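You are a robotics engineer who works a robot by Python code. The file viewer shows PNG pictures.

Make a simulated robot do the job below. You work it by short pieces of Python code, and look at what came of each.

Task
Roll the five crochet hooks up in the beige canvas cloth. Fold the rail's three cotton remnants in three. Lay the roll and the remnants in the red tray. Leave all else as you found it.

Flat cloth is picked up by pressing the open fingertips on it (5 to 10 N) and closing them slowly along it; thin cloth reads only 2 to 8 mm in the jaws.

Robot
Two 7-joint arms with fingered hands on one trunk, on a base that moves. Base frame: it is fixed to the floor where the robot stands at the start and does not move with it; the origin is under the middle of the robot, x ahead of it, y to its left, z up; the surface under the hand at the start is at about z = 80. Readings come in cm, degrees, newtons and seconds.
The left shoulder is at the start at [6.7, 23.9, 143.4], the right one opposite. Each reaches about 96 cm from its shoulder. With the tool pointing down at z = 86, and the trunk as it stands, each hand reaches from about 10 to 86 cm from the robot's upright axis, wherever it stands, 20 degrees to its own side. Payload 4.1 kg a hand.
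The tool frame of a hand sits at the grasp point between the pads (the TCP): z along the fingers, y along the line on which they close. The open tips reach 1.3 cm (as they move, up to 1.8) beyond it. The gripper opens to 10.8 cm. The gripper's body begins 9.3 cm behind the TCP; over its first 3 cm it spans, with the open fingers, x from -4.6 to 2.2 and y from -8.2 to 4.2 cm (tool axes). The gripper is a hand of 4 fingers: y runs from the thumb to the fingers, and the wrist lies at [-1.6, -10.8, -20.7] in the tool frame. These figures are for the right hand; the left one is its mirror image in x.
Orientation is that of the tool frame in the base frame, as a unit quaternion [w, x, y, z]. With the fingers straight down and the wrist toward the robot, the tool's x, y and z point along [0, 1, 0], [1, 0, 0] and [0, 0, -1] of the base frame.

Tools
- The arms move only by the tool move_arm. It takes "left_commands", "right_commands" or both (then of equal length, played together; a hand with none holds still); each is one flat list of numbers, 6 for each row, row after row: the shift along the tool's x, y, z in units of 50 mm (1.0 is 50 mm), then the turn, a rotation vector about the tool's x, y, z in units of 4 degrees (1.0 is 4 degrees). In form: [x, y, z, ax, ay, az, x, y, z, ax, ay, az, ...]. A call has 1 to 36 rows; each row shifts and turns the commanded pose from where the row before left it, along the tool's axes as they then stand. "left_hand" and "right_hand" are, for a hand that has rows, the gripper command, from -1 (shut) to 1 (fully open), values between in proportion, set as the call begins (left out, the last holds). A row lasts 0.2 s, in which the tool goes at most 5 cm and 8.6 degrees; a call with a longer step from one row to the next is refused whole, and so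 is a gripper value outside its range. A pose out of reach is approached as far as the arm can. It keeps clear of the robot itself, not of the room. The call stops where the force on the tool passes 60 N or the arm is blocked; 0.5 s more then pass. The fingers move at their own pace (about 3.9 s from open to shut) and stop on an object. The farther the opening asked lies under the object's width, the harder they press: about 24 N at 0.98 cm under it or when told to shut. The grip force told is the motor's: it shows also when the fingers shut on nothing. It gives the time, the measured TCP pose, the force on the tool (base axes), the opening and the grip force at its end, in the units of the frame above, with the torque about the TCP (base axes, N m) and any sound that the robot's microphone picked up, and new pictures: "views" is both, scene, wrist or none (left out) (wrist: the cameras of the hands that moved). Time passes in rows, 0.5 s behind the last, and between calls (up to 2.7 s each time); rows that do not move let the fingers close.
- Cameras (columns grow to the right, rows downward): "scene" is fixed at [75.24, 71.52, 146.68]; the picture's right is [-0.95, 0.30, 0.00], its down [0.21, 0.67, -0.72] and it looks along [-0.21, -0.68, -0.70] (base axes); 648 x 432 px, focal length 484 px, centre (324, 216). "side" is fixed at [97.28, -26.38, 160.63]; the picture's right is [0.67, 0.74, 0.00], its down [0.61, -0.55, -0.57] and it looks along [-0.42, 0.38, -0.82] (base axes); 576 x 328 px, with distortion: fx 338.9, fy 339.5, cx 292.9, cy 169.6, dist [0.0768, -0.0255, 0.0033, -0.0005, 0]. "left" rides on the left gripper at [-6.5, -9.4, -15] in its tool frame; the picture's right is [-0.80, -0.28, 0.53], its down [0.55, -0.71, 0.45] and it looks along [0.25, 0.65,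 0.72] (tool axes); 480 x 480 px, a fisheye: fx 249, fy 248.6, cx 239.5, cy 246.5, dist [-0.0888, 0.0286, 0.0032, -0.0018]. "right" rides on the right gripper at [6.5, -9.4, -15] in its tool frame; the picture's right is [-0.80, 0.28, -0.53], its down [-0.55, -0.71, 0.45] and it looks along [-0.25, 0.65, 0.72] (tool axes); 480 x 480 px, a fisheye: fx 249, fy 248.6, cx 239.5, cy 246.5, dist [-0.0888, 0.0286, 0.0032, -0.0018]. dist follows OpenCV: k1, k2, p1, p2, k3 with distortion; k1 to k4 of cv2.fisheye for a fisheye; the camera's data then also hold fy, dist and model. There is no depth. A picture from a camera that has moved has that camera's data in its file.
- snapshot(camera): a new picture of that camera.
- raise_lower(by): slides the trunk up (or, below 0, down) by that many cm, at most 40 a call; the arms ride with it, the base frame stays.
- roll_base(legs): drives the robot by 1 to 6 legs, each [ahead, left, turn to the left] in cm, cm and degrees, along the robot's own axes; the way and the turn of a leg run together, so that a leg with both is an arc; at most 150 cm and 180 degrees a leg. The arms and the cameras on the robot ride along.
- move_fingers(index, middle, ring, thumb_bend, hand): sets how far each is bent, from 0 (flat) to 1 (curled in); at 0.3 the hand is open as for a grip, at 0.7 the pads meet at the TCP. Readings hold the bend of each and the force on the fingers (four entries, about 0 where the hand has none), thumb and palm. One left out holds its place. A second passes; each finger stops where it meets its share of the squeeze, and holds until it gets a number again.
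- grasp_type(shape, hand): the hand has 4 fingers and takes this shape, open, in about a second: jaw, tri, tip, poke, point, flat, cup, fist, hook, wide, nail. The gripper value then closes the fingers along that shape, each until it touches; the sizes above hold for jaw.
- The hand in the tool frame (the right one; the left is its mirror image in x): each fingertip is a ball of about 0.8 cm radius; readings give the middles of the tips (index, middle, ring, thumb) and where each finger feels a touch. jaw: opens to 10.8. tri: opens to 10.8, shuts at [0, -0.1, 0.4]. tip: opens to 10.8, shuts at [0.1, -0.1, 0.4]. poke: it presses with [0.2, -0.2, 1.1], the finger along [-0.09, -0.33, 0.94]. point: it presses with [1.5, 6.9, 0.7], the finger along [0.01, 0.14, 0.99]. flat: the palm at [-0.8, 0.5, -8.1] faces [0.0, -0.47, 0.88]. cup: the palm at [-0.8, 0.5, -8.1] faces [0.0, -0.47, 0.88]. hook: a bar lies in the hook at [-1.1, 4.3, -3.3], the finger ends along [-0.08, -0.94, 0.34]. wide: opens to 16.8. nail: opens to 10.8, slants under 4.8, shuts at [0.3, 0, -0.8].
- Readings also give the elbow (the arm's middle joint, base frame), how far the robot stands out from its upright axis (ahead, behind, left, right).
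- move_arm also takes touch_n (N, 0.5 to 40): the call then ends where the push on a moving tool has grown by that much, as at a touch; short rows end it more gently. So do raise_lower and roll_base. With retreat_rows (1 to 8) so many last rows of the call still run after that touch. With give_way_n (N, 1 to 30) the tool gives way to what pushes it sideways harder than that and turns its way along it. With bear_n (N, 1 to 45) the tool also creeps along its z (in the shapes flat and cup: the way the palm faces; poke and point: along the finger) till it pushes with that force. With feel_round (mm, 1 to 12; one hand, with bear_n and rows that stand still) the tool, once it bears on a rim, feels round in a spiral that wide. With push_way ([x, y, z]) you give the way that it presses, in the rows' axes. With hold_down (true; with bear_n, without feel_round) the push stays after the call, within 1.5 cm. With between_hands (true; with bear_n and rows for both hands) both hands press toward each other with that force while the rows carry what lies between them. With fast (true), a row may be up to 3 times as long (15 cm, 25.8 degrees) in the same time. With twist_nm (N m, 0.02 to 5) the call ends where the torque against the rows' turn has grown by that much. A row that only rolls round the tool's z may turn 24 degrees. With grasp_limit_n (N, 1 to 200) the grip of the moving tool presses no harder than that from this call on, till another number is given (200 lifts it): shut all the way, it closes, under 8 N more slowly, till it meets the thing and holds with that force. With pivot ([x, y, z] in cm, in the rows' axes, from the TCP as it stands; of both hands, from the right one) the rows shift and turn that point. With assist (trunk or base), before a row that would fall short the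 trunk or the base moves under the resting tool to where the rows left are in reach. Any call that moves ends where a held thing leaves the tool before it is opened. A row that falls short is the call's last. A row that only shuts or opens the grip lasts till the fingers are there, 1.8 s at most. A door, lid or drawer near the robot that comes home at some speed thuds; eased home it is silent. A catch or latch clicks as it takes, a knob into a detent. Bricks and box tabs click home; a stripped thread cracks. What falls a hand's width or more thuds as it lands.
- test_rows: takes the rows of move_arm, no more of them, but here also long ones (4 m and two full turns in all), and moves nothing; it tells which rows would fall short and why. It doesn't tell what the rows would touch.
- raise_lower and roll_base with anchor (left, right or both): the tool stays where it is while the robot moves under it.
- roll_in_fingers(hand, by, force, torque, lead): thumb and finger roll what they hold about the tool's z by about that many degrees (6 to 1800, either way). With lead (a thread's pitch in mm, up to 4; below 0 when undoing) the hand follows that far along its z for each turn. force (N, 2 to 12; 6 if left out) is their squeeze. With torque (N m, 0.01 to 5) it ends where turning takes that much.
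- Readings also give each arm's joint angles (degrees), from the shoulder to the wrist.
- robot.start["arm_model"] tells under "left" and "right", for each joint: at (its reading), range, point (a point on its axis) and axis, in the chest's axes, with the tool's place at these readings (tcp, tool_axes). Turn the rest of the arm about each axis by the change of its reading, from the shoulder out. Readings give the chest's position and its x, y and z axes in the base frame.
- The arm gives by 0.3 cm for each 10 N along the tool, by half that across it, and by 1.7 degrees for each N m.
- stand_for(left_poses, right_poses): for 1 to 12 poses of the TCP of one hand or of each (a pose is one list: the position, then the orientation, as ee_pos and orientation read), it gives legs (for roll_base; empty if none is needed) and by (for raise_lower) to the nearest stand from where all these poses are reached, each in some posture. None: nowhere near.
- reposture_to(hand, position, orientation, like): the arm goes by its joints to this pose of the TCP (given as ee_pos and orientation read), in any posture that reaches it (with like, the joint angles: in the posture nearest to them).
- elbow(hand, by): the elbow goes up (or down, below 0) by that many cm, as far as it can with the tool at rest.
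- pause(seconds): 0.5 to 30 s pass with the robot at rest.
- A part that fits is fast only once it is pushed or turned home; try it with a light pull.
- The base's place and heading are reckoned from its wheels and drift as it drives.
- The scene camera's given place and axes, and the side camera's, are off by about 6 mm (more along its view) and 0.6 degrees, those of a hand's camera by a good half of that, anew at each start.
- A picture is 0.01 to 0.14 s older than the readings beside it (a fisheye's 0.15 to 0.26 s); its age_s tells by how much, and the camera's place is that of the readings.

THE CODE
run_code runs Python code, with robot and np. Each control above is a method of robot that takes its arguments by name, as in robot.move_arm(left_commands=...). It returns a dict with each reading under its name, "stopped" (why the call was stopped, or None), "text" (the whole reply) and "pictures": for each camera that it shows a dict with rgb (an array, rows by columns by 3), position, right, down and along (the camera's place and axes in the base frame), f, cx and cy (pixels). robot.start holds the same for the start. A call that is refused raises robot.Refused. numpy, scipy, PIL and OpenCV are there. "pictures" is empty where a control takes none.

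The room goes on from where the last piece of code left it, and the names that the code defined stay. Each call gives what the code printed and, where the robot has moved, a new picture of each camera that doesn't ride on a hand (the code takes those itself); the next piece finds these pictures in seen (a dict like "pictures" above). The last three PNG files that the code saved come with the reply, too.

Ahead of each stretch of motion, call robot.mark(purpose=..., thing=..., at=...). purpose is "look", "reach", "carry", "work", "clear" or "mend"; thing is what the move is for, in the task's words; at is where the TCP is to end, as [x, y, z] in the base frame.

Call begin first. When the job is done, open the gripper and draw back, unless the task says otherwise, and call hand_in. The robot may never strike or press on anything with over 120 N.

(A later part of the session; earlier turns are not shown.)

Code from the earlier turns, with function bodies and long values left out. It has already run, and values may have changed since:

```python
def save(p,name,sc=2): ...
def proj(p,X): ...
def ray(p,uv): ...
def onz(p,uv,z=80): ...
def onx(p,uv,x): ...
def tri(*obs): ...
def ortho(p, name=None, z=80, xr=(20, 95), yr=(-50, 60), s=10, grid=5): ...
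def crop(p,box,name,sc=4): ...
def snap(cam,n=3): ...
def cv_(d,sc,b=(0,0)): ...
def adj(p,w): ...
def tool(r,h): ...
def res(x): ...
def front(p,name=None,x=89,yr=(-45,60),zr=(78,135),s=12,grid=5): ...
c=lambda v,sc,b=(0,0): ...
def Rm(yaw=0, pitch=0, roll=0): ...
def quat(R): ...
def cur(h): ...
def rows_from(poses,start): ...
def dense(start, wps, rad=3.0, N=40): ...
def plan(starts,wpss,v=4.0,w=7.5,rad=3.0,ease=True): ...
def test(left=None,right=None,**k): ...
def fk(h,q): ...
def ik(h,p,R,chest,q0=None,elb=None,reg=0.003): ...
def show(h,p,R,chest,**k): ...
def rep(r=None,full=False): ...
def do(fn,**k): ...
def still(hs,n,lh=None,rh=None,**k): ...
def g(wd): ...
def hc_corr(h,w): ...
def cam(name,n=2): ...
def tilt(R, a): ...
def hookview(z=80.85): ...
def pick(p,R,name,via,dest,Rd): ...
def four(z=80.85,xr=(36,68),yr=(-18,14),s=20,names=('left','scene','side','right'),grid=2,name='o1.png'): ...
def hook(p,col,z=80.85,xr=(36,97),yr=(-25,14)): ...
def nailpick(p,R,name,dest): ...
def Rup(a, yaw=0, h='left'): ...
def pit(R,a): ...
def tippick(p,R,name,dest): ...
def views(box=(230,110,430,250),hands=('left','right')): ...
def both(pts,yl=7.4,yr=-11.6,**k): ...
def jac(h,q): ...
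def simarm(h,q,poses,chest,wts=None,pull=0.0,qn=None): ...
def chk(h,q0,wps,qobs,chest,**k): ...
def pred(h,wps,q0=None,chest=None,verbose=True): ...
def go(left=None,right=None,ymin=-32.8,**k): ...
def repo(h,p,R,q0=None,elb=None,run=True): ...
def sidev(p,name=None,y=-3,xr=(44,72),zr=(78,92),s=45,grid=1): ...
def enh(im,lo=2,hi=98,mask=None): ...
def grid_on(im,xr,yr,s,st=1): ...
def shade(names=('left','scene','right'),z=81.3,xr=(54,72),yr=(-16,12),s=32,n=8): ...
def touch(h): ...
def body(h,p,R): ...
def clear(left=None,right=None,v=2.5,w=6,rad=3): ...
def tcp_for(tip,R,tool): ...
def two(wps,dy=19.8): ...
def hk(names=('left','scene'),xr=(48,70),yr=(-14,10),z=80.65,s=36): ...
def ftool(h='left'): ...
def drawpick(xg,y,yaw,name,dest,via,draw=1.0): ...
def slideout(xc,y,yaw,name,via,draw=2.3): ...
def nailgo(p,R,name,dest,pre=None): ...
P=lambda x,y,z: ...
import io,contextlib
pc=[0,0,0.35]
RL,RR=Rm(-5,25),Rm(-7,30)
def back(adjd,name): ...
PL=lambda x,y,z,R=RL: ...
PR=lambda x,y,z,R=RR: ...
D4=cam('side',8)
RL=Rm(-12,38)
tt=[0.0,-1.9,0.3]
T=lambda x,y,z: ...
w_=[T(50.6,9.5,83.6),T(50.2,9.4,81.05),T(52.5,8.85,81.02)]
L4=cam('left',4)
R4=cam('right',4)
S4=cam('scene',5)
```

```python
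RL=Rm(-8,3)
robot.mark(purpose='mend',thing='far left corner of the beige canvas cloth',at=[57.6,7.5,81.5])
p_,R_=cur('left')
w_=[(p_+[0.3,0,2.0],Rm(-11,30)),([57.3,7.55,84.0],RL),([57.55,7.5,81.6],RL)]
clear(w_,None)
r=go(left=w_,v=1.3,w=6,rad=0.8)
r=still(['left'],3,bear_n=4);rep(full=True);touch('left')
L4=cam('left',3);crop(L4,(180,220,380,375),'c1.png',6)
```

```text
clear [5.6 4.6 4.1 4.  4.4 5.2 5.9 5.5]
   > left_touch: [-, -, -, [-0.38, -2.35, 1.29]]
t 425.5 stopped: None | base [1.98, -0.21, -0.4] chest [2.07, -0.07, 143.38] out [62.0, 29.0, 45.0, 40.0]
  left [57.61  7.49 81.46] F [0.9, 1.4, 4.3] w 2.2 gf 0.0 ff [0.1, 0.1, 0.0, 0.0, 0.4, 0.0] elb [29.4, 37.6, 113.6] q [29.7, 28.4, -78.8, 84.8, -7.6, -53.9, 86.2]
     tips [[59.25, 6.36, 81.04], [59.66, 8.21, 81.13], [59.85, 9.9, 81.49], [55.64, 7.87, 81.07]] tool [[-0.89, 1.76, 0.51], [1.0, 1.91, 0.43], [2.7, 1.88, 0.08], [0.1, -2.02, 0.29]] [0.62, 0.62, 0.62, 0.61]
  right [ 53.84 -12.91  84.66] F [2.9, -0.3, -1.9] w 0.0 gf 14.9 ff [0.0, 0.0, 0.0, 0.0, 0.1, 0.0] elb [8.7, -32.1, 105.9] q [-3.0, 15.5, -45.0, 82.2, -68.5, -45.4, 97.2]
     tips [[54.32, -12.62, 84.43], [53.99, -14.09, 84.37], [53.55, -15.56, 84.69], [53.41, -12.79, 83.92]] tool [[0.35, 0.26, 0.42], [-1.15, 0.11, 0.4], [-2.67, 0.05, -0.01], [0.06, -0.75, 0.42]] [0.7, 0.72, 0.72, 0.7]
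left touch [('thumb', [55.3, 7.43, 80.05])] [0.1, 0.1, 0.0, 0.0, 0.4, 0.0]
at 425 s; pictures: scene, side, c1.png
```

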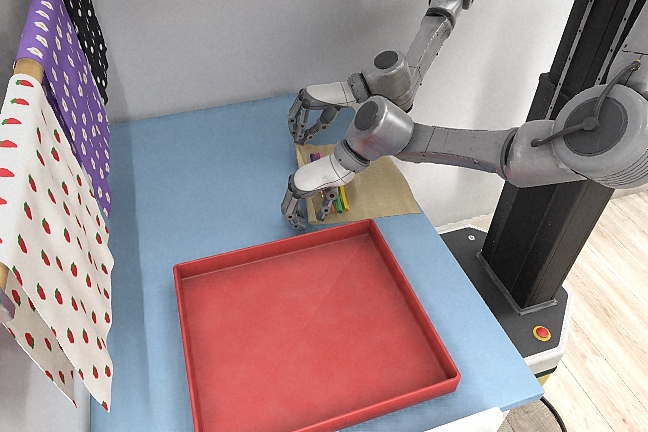

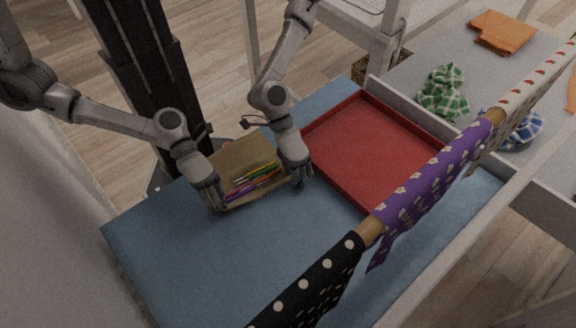

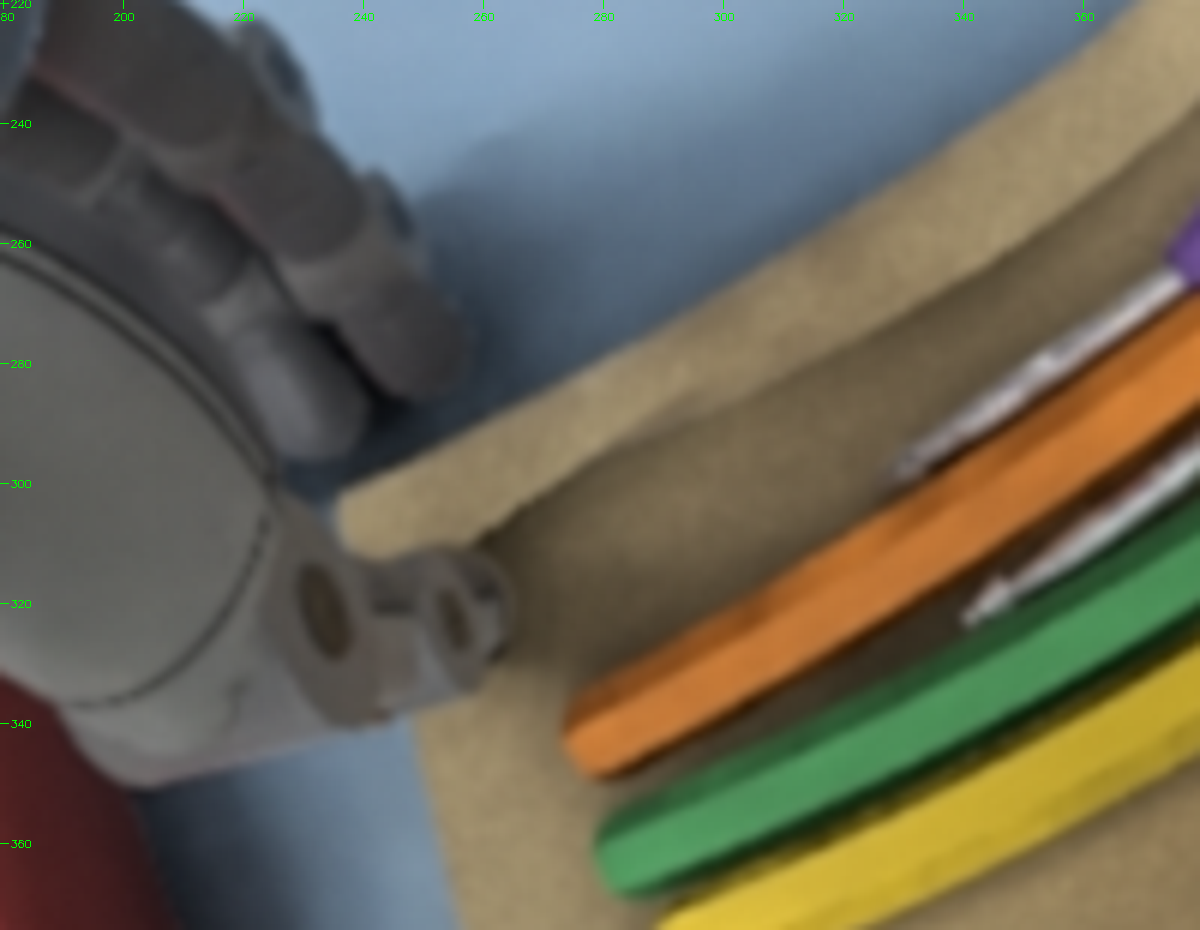

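```python
r=still(['left'],1,lh=-1,grasp_limit_n=15,bear_n=4);rep(full=True)
robot.mark(purpose='carry',thing='beige canvas cloth with the hooks',at=[62.4,7.0,82.6])
PL=lambda x,y,z,R:(tcp_for([x,y,z],R,pc),R)
wl=[PL(58.0,7.5,81.9,Rm(-6,6)),PL(59.0,7.4,82.2,Rm(-5,12)),PL(62.4,7.0,82.3,Rm(-3,20))]
wr=[PL(56.5,-13.0,83.2,RR),PL(59.8,-13.2,82.4,Rm(-5,30)),PL(63.8,-13.6,82.3,Rm(-3,30))]
clear(wl,wr)
r=go(left=wl,right=wr,v=1.2,w=4,rad=0.8);rep(full=True)
ps=four(z=80.5,xr=(38,68),yr=(-17,13),s=20,names=('left','scene','right'),grid=1)
Sx,pp=views(box=(240,100,420,240))
```

```text
t 427.4 stopped: None | base [1.98, -0.21, -0.4] chest [2.1, -0.07, 143.37] out [61.0, 29.0, 45.0, 40.0]
  left [57.62  7.51 81.46] F [0.1, 1.9, 2.7] w 0.0 gf 14.8 ff [0.0, 0.0, 0.0, 0.1, 0.0, 0.1] elb [29.3, 37.6, 113.6] q [29.6, 28.4, -78.7, 84.8, -7.8, -54.0, 86.2]
     tips [[57.82, 6.38, 81.04], [58.0, 8.48, 81.05], [58.01, 10.25, 81.46], [56.81, 7.46, 81.07]] tool [[-1.09, 0.33, 0.44], [1.01, 0.22, 0.42], [2.77, 0.01, 0.01], [-0.16, -0.82, 0.35]] [0.69, 0.71, 0.72, 0.7]
  right [ 53.86 -12.91  84.67] F [2.9, -0.2, -1.9] w 0.0 gf 14.7 ff [0.0, 0.0, 0.1, 0.0, 0.0, 0.1] elb [8.7, -32.1, 105.8] q [-3.0, 15.5, -45.0, 82.2, -68.5, -45.4, 97.2]
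     tips [[54.34, -12.62, 84.44], [54.01, -14.09, 84.38], [53.57, -15.56, 84.7], [53.43, -12.79, 83.93]] tool [[0.35, 0.26, 0.42], [-1.15, 0.11, 0.4], [-2.67, 0.05, -0.01], [0.06, -0.75, 0.42]] [0.7, 0.72, 0.72, 0.7]
clear [4.9 4.1 3.5 3.2 2.9 2.8]
t 430.1 stopped: None | base [1.98, -0.21, -0.4] chest [2.18, -0.09, 143.44] out [64.0, 29.0, 43.0, 40.0]
  left [62.21  6.99 82.54] F [0.8, 2.2, -1.2] w 0.0 gf 15.1 ff [0.0, 0.0, 0.0, 0.0, 0.0, 0.1] elb [27.4, 35.0, 111.5] q [26.1, 23.6, -75.0, 73.5, -34.4, -51.2, 103.1]
     tips [[62.59, 5.94, 82.25], [62.62, 7.98, 82.22], [62.37, 9.76, 82.54], [61.67, 6.99, 81.86]] tool [[-1.03, 0.31, 0.42], [1.01, 0.22, 0.42], [2.77, 0.01, 0.01], [-0.03, -0.74, 0.45]] [0.69, 0.71, 0.72, 0.7]
  right [ 63.61 -13.55  82.52] F [-0.8, -0.4, 0.7] w 0.0 gf 14.9 ff [0.0, 0.0, 0.0, 0.1, 0.1, 0.1] elb [17.6, -31.4, 106.8] q [9.5, 14.6, -42.8, 65.6, -67.9, -35.4, 103.6]
     tips [[64.06, -13.22, 82.28], [63.85, -14.71, 82.23], [63.52, -16.22, 82.56], [63.17, -13.47, 81.78]] tool [[0.35, 0.26, 0.42], [-1.15, 0.11, 0.4], [-2.67, 0.05, -0.01], [0.06, -0.75, 0.42]] [0.7, 0.72, 0.72, 0.7]
at 430 s; pictures: scene, side, o1.png, c1.png, l.png
```

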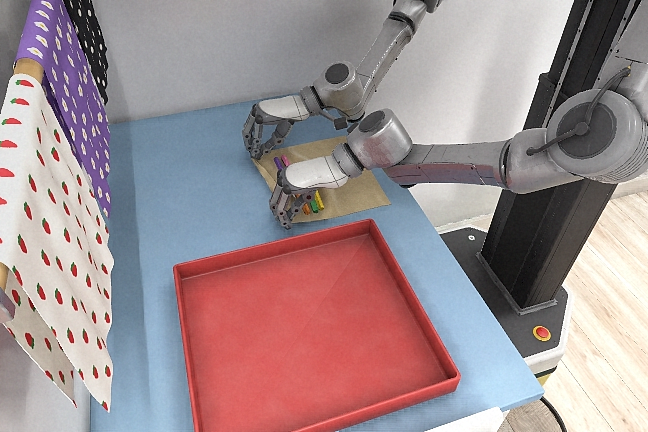

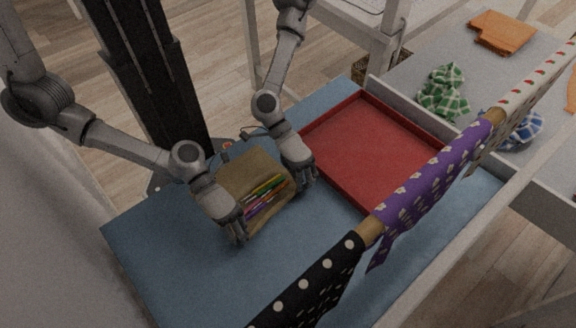

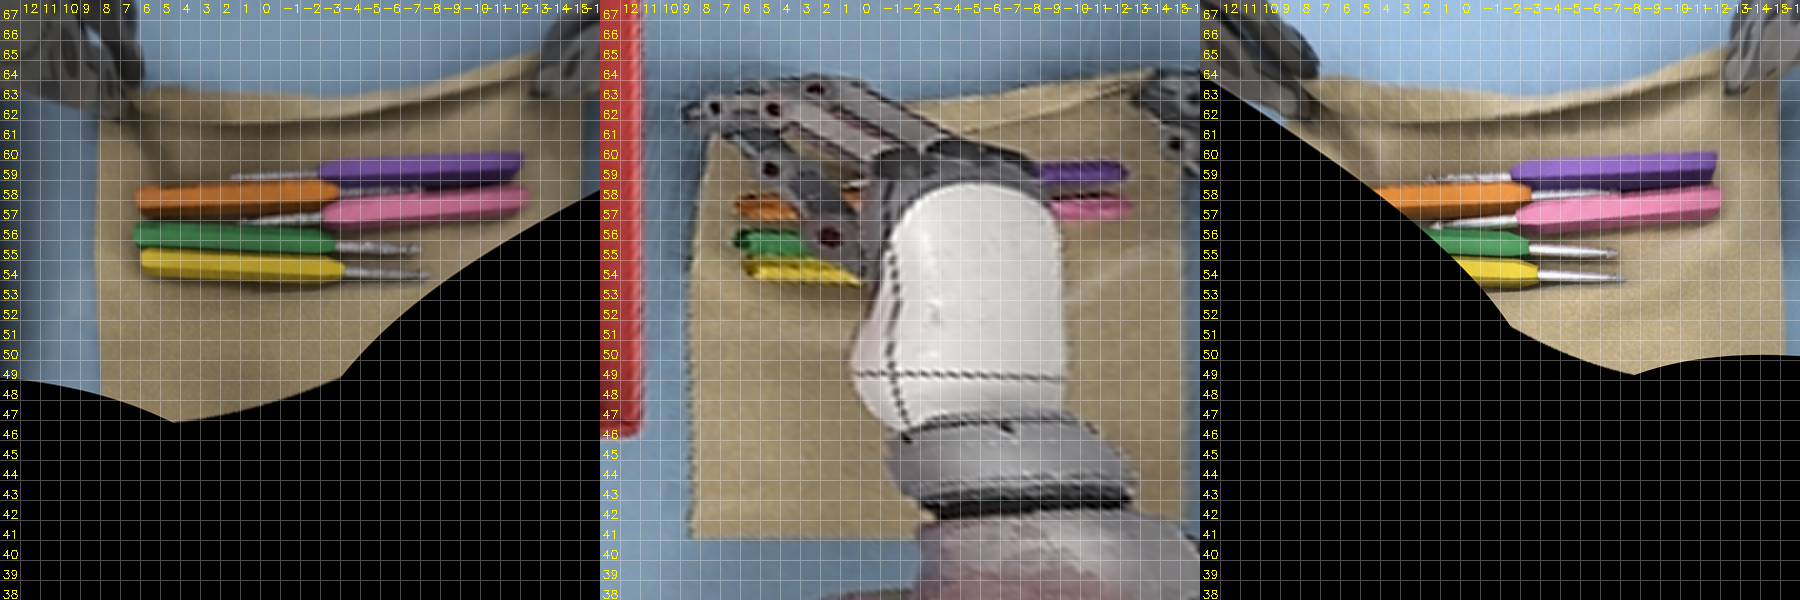

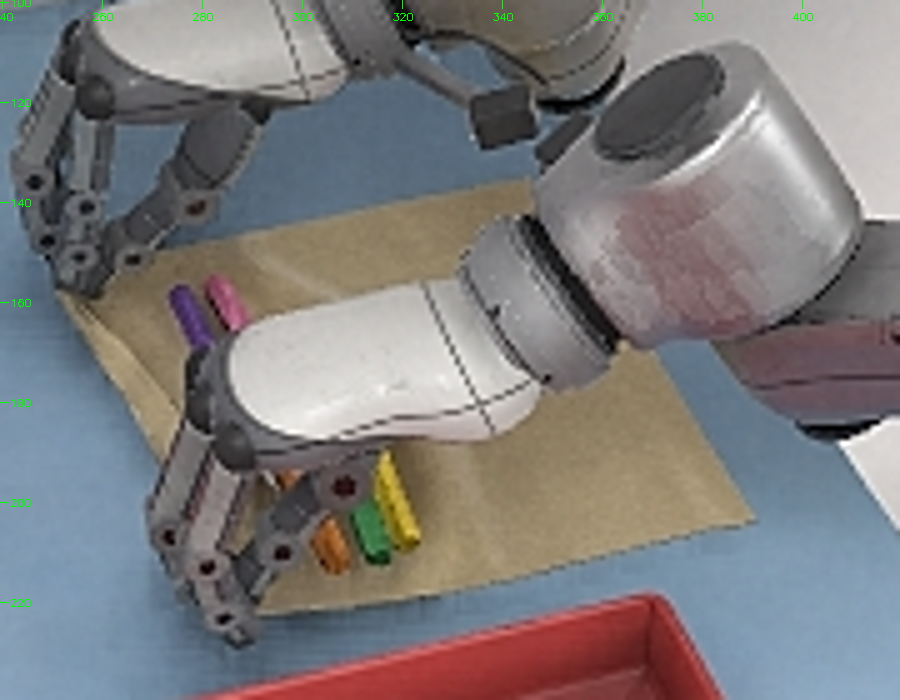

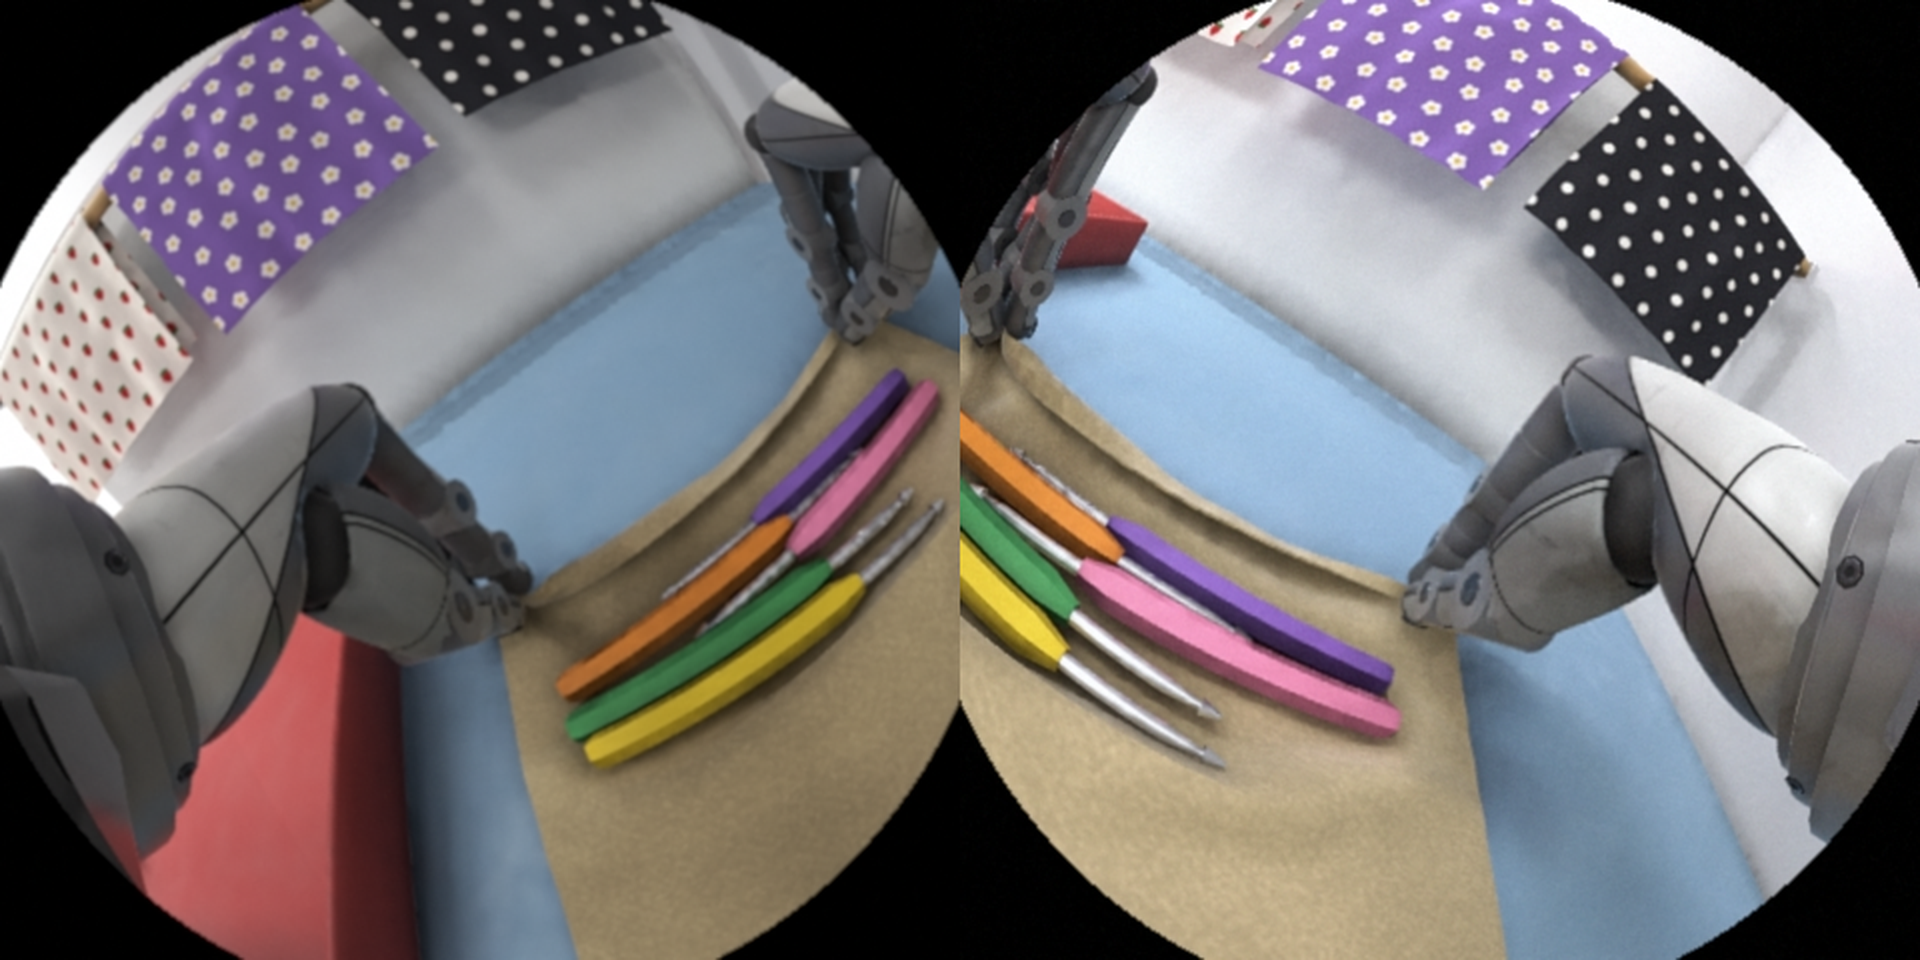

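```python
robot.mark(purpose='work',thing='far edge of the beige canvas cloth',at=[57.2,7.0,86.3])
RL,RR=Rm(-3,24),Rm(-5,30)
wl=[PL(61.3,7.0,83.6,Rm(-3,22)),PL(59.4,7.0,84.9,RL),PL(57.3,7.0,86.1,RL)]
wr=[PL(62.4,-13.6,84.3,Rm(-4,30)),PL(60.0,-13.6,85.7,RR),PL(57.3,-13.6,87.3,RR)]
clear(wl,wr)
r=go(left=wl,right=wr,v=0.8,w=4,rad=0.8);rep(full=True)
ps=four(z=80.7,xr=(38,68),yr=(-17,13),s=20,names=('left','scene','right'),grid=1)
Sx,pp=views(box=(240,100,420,240))
```

```text
clear [2.5 2.2 1.9 1.9 1.8]
Traceback (most recent call last):
  File "code153", line 7, in <module>
    r=go(left=wl,right=wr,v=0.8,w=4,rad=0.8);rep(full=True)
  File "code51", line 11, in go
    if e<ymin or wv<-34: raise RuntimeError('right arm too near the wall: elbow %.1f wrist %.1f'%(e,wv))
                         ^^^^^^^^^^^^^^^^^^^^^^^^^^^^^^^^^^^^^^^^^^^^^^^^^^^^^^^^^^^^^^^^^^^^^^^^^^^^^^^
RuntimeError: right arm too near the wall: elbow -32.8 wrist -13.9
at 430 s; pictures: none, as the robot has not moved
```

```python
for yw,pt,ywl in((-9,28,-9),(-8,24,-8),(-12,28,-12),(-10,22,-10)):
    RL,RR=Rm(ywl,24),Rm(yw,pt)
    wl=[PL(61.3,7.0,83.6,Rm(-5,22)),PL(59.4,7.0,84.9,RL),PL(57.3,7.0,86.1,RL),PL(54.5,7,84.8,RL),PL(52.5,7,82.2,RL)]
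    wr=[PL(62.4,-13.6,84.3,Rm(-5,29)),PL(60.0,-13.6,85.7,RR),PL(57.3,-13.6,87.3,RR),PL(53.7,-13.6,85.5,RR),PL(51.3,-13.6,81.8,RR)]
    with contextlib.redirect_stdout(io.StringIO()): cl=clear(wl,wr)
    print(yw,pt,round(cl,1),end=' ');pred('right',wr)
```

```text
-9 28 2.5 right q [ -6.  15. -44.  80. -71. -45. 100.] elbow [  7.  -31.5 105.9] elbow y range -31.5 -30.5 zmin 105.8 wrist y -13.8 -12.2 zmin 95.3
-8 24 2.6 right q [ -6.  14. -43.  83. -63. -44.  91.] elbow [  6.8 -31.2 105.8] elbow y range -31.3 -30.6 zmin 105.8 wrist y -13.8 -12.6 zmin 96.4
-12 28 2.6 right q [ -6.  13. -44.  79. -71. -48. 100.] elbow [  7.  -30.5 105.7] elbow y range -31.2 -29.4 zmin 105.6 wrist y -13.7 -11.1 zmin 95.3
-10 22 2.6 right q [ -6.  13. -43.  83. -60. -46.  88.] elbow [  6.9 -30.4 105.7] elbow y range -31.2 -29.7 zmin 105.6 wrist y -13.7 -12.1 zmin 96.5
at 430 s; pictures: none, as the robot has not moved
```

```python
RL,RR=Rm(-8,24),Rm(-8,27)
wl=[PL(61.3,7.0,83.6,Rm(-5,22)),PL(59.4,7.0,84.9,RL),PL(57.3,7.0,86.1,RL)]
wr=[PL(62.4,-13.6,84.3,Rm(-5,29)),PL(60.0,-13.6,85.7,RR),PL(57.3,-13.6,87.3,RR)]
r=go(left=wl,right=wr,v=0.8,w=4,rad=0.8);rep(full=True)
ps=four(z=80.7,xr=(38,68),yr=(-17,13),s=20,names=('left','scene','right'),grid=1)
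Sx,pp=views(box=(240,100,420,240))
```

```text
t 433.0 stopped: None | base [1.98, -0.21, -0.4] chest [2.11, -0.06, 143.4] out [59.0, 29.0, 47.0, 40.0]
  left [57.17  7.02 86.42] F [0.2, 1.5, 0.0] w 0.0 gf 14.6 ff [0.1, 0.0, 0.0, 0.0, 0.0, 0.0] elb [24.6, 39.3, 111.8] q [22.0, 30.0, -76.1, 87.5, -40.2, -54.5, 101.3]
     tips [[57.48, 5.94, 86.16], [57.75, 7.94, 86.14], [57.57, 9.76, 86.4], [56.73, 6.99, 85.85]] tool [[-1.03, 0.31, 0.42], [0.99, 0.3, 0.43], [2.77, 0.01, 0.01], [-0.09, -0.63, 0.35]] [0.68, 0.71, 0.72, 0.7]
  right [ 57.19 -13.6   87.69] F [2.3, -0.3, -0.4] w 0.0 gf 15.2 ff [0.0, 0.0, 0.0, 0.0, 0.1, 0.0] elb [11.0, -31.7, 105.9] q [0.1, 14.7, -42.8, 86.9, -55.8, -47.8, 83.8]
     tips [[57.66, -13.31, 87.43], [57.31, -14.78, 87.39], [56.86, -16.25, 87.74], [56.73, -13.48, 86.97]] tool [[0.35, 0.26, 0.42], [-1.15, 0.11, 0.4], [-2.67, 0.05, -0.01], [0.06, -0.75, 0.42]] [0.7, 0.72, 0.72, 0.7]
at 434 s; pictures: scene, side, o1.png, c1.png, l.png
```

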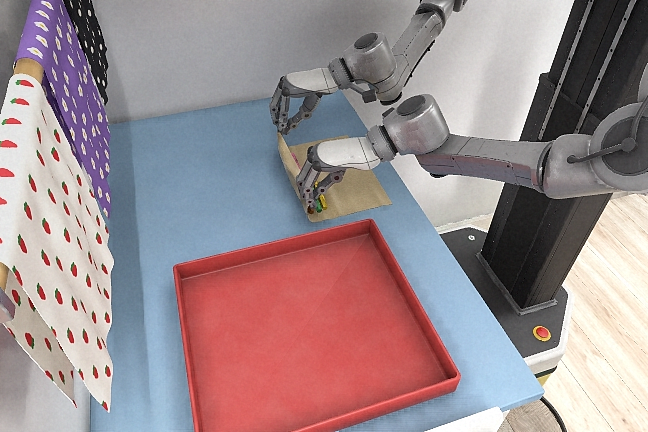

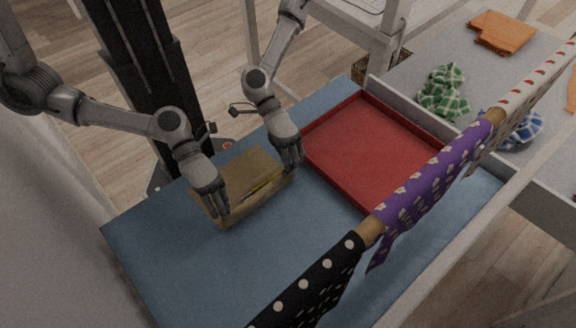

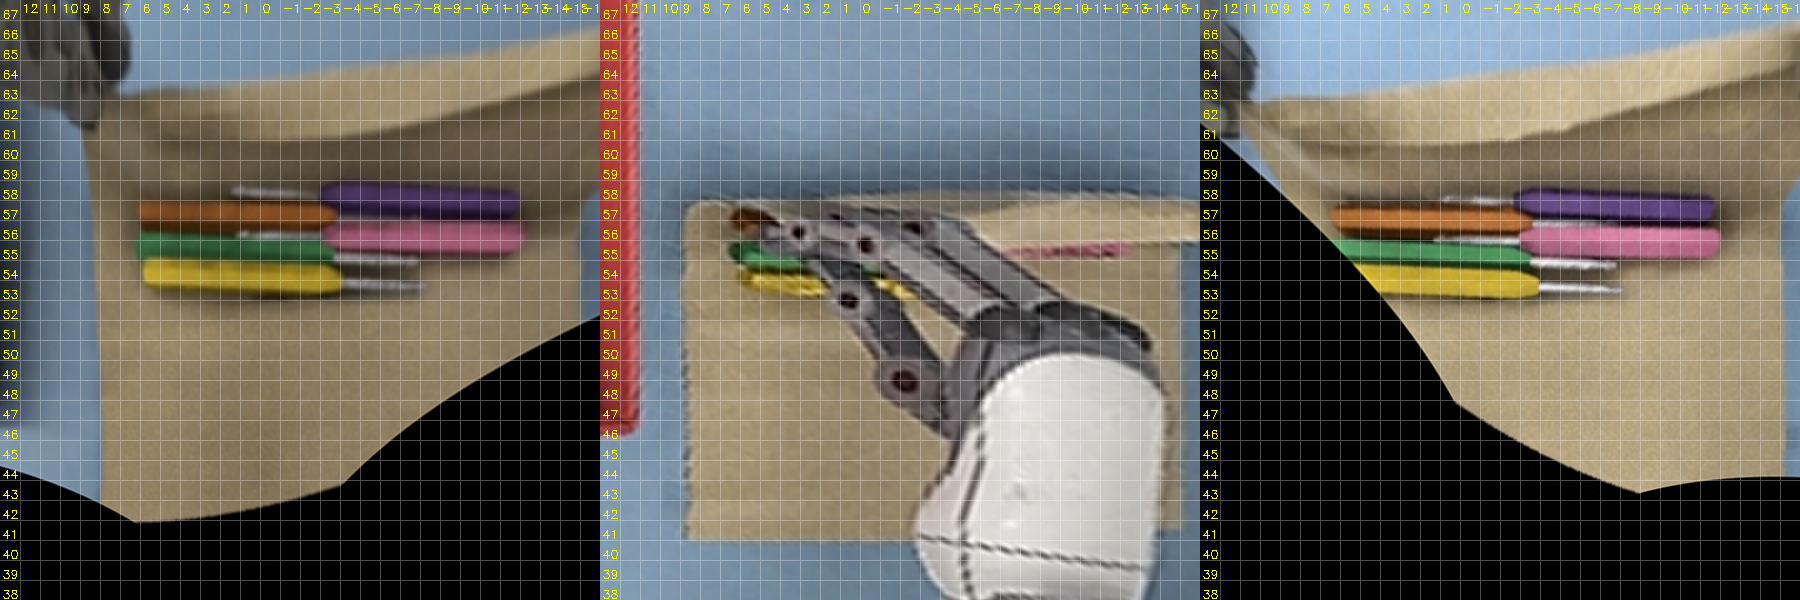

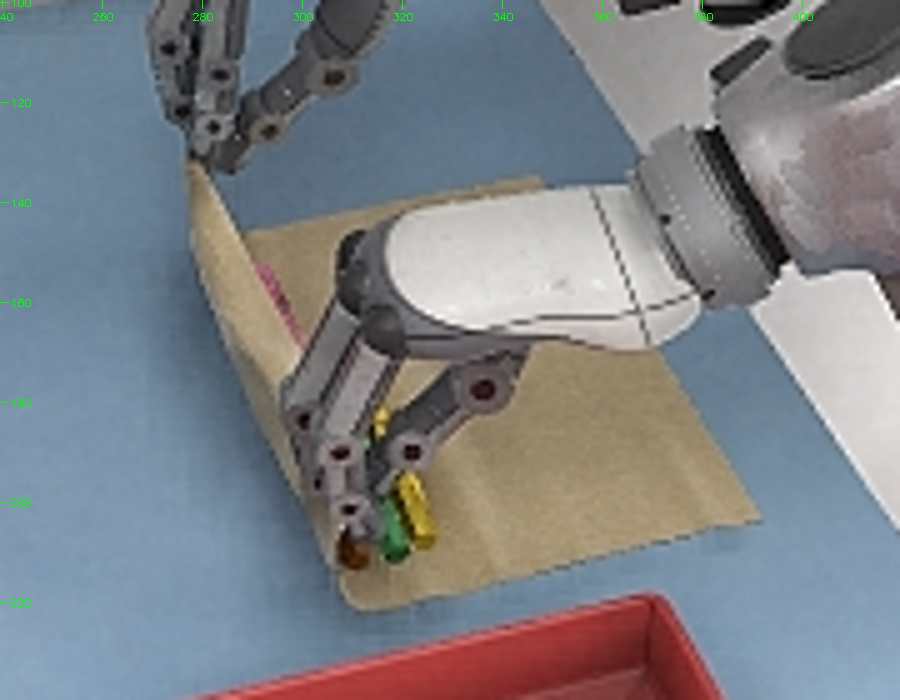

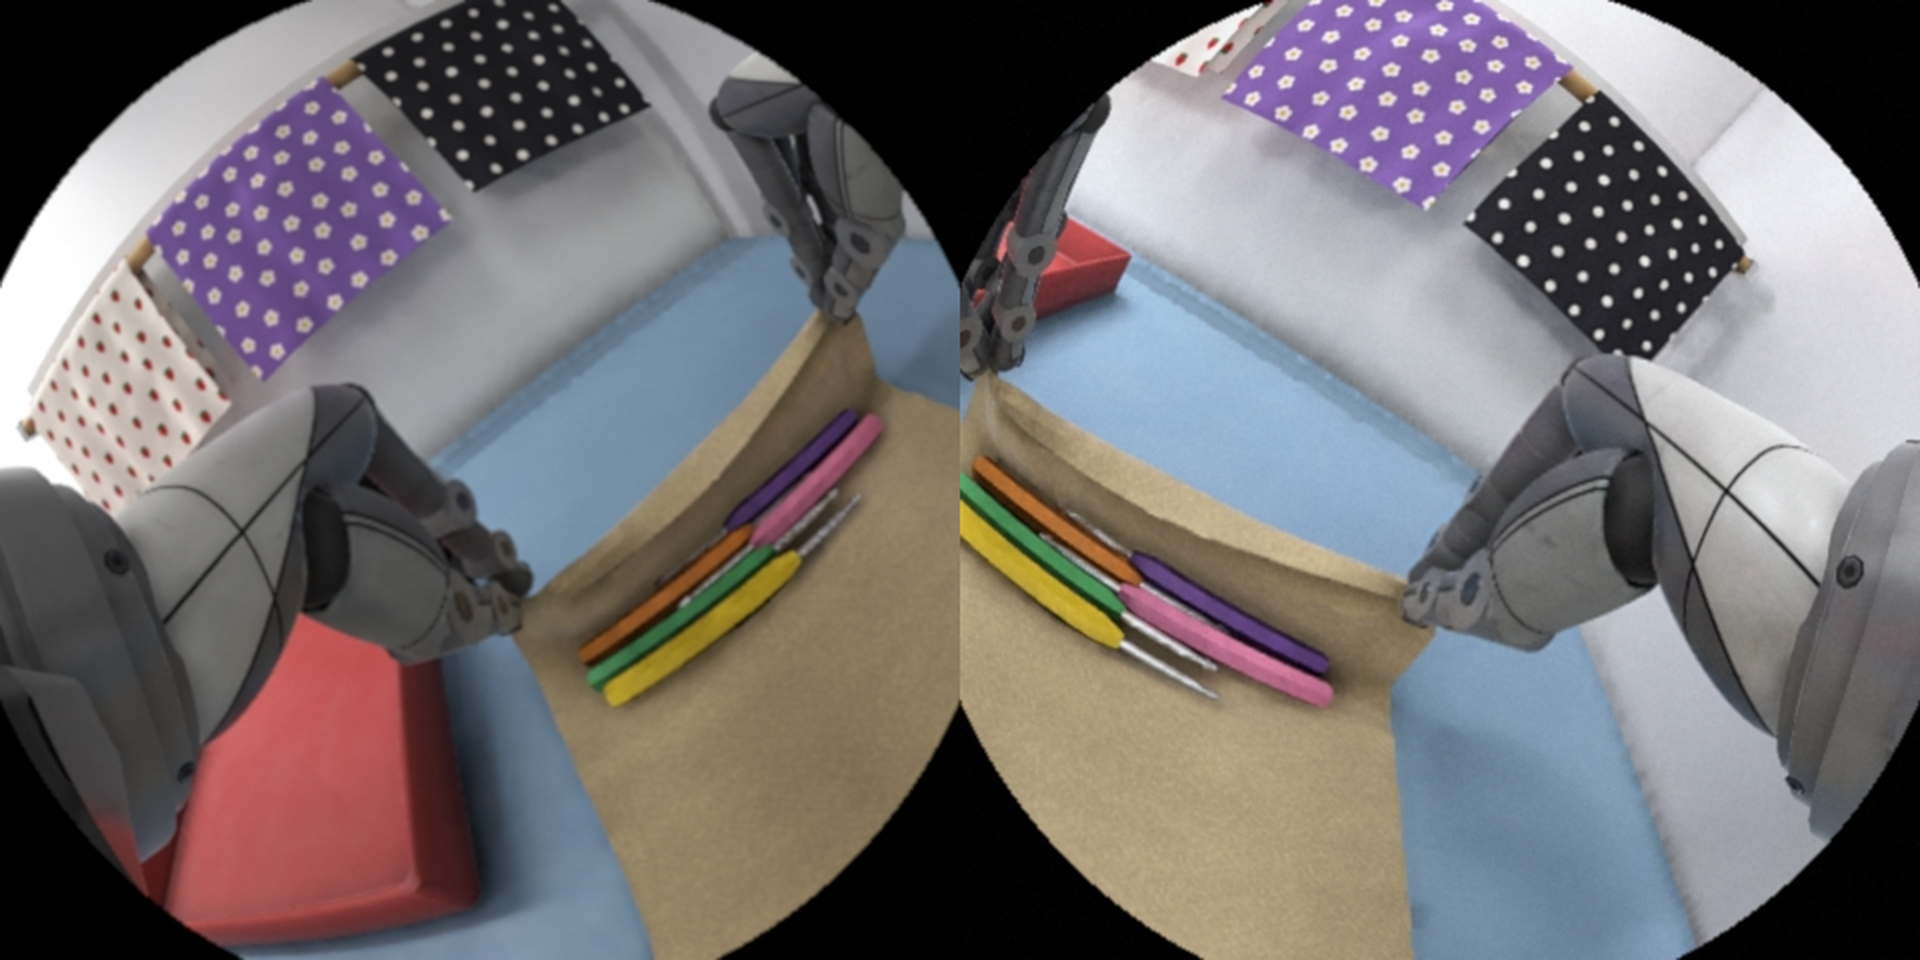

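```python
r=go(left=[PL(56.0,7.0,87.4,RL)],right=[PL(56.0,-13.6,88.5,RR)],v=0.5);rep()
ps=four(z=80.7,xr=(38,68),yr=(-17,13),s=20,names=('left','scene','right'),grid=1)
Sx,pp=views(box=(240,100,420,240))
```

```text
t 435.0 stopped: None | base [1.98, -0.21, -0.4] chest [2.1, -0.06, 143.4] out [58.0, 29.0, 48.0, 40.0]
  left [55.87  7.   87.68] F [0.1, 2.0, -0.7] w 0.0 gf 14.9 ff [0.0, 0.0, 0.0, 0.0, 0.0, 0.0] elb [23.9, 40.0, 111.8] q [20.9, 31.0, -76.0, 91.6, -39.7, -56.8, 99.1]
  right [ 55.85 -13.56  88.73] F [1.6, -1.7, -0.1] w 0.0 gf 14.6 ff [0.0, 0.0, 0.1, 0.0, 0.0, 0.0] elb [9.7, -32.0, 105.9] q [-1.7, 15.2, -43.0, 90.8, -54.4, -49.1, 81.5]
at 435 s; pictures: scene, side, o1.png, c1.png, l.png
```

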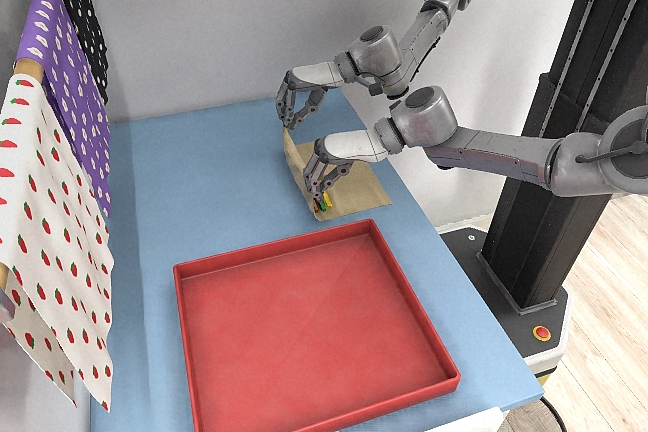

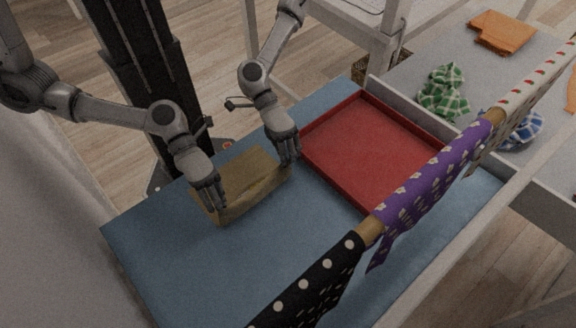

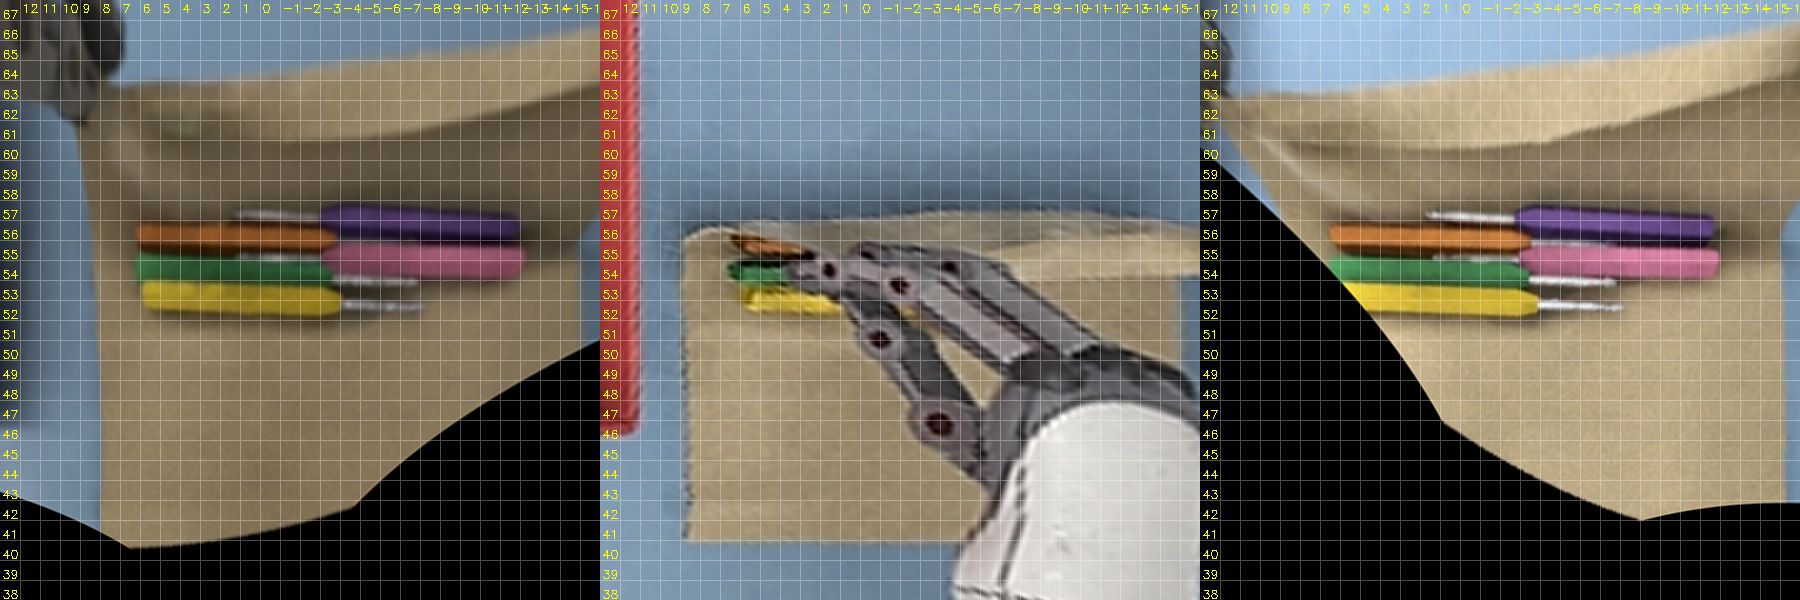

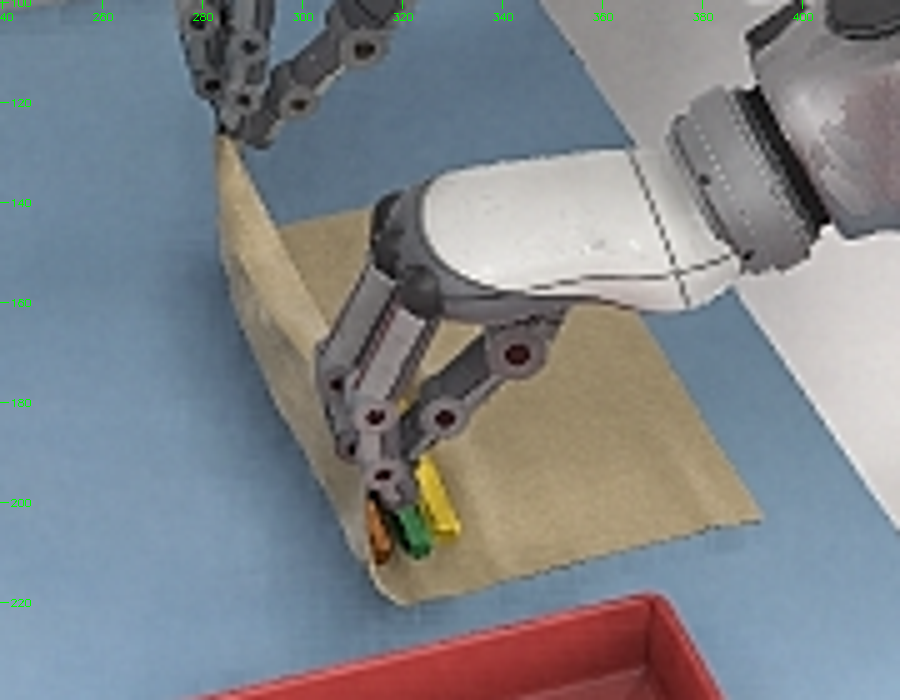

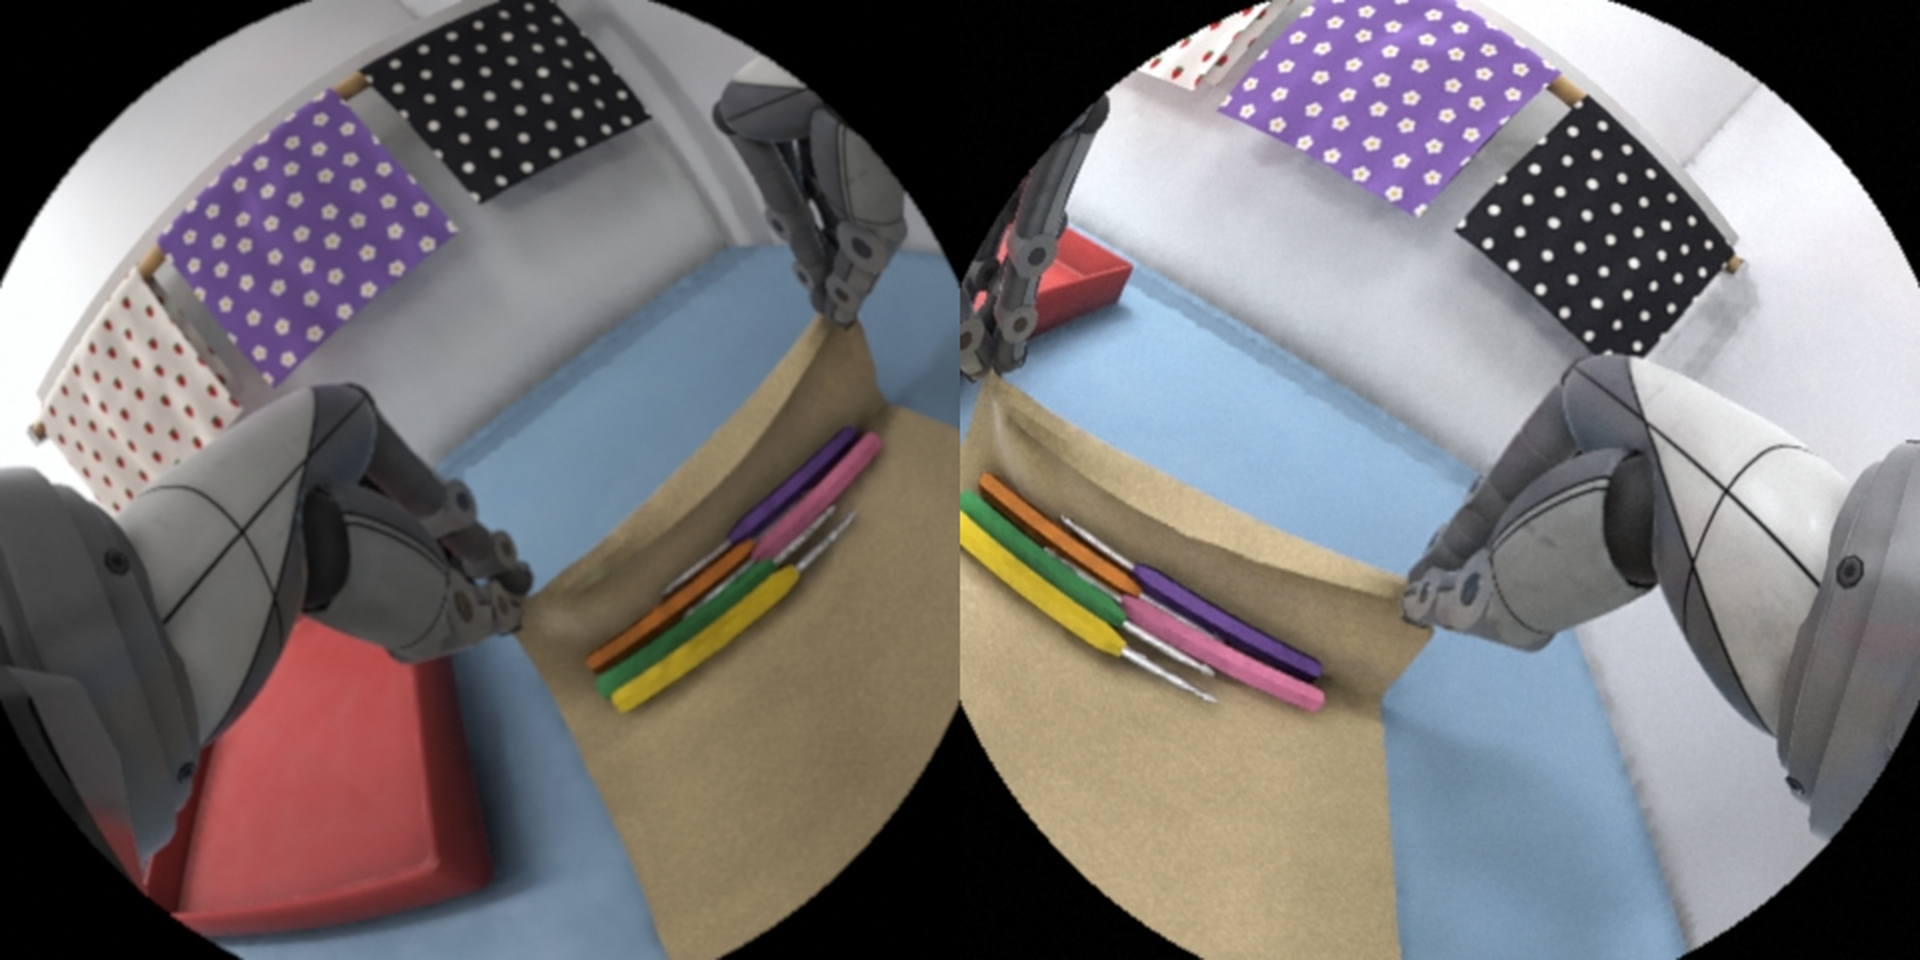

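```python
robot.mark(purpose='work',thing='far edge of the beige canvas cloth',at=[51.7,7.0,82.5])
RR2=Rm(-9,28)
wl=[PL(53.9,7.0,86.0,RL),PL(52.0,7.0,83.9,RL),PL(51.7,7.0,82.3,RL)]
wr=[PL(53.8,-13.6,86.8,RR),PL(51.9,-13.6,84.2,RR2),PL(51.7,-13.6,82.2,RR2)]
r=go(left=wl,right=wr,v=0.7,w=4,rad=0.8);rep(full=True)
ps=four(z=81.0,xr=(38,68),yr=(-17,13),s=20,names=('left','scene','right'),grid=1)
Sx,pp=views(box=(260,110,420,240))
```

```text
t 438.2 stopped: None | base [1.98, -0.21, -0.4] chest [2.04, -0.06, 143.34] out [53.0, 29.0, 47.0, 40.0]
  left [51.58  7.07 82.65] F [0.1, 1.7, -1.7] w 0.0 gf 14.8 ff [0.0, 0.0, 0.0, 0.0, 0.1, 0.0] elb [20.8, 39.1, 110.1] q [16.3, 29.1, -78.1, 85.1, -49.2, -55.3, 106.7]
     tips [[51.89, 5.99, 82.39], [52.16, 7.99, 82.38], [51.98, 9.81, 82.65], [51.14, 7.04, 82.07]] tool [[-1.03, 0.31, 0.42], [0.99, 0.3, 0.43], [2.77, 0.01, 0.01], [-0.09, -0.63, 0.35]] [0.68, 0.71, 0.72, 0.7]
  right [ 51.5  -13.58  82.53] F [2.0, -1.3, 1.1] w 0.0 gf 14.6 ff [0.1, 0.0, 0.1, 0.1, 0.1, 0.0] elb [7.1, -31.8, 105.8] q [-5.3, 14.9, -44.8, 81.1, -69.2, -46.0, 98.4]
     tips [[51.98, -13.3, 82.28], [51.6, -14.76, 82.23], [51.12, -16.22, 82.57], [51.05, -13.45, 81.81]] tool [[0.35, 0.26, 0.42], [-1.15, 0.11, 0.4], [-2.67, 0.05, -0.01], [0.06, -0.75, 0.42]] [0.7, 0.72, 0.72, 0.7]
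at 438 s; pictures: scene, side, o1.png, c1.png, l.png
```

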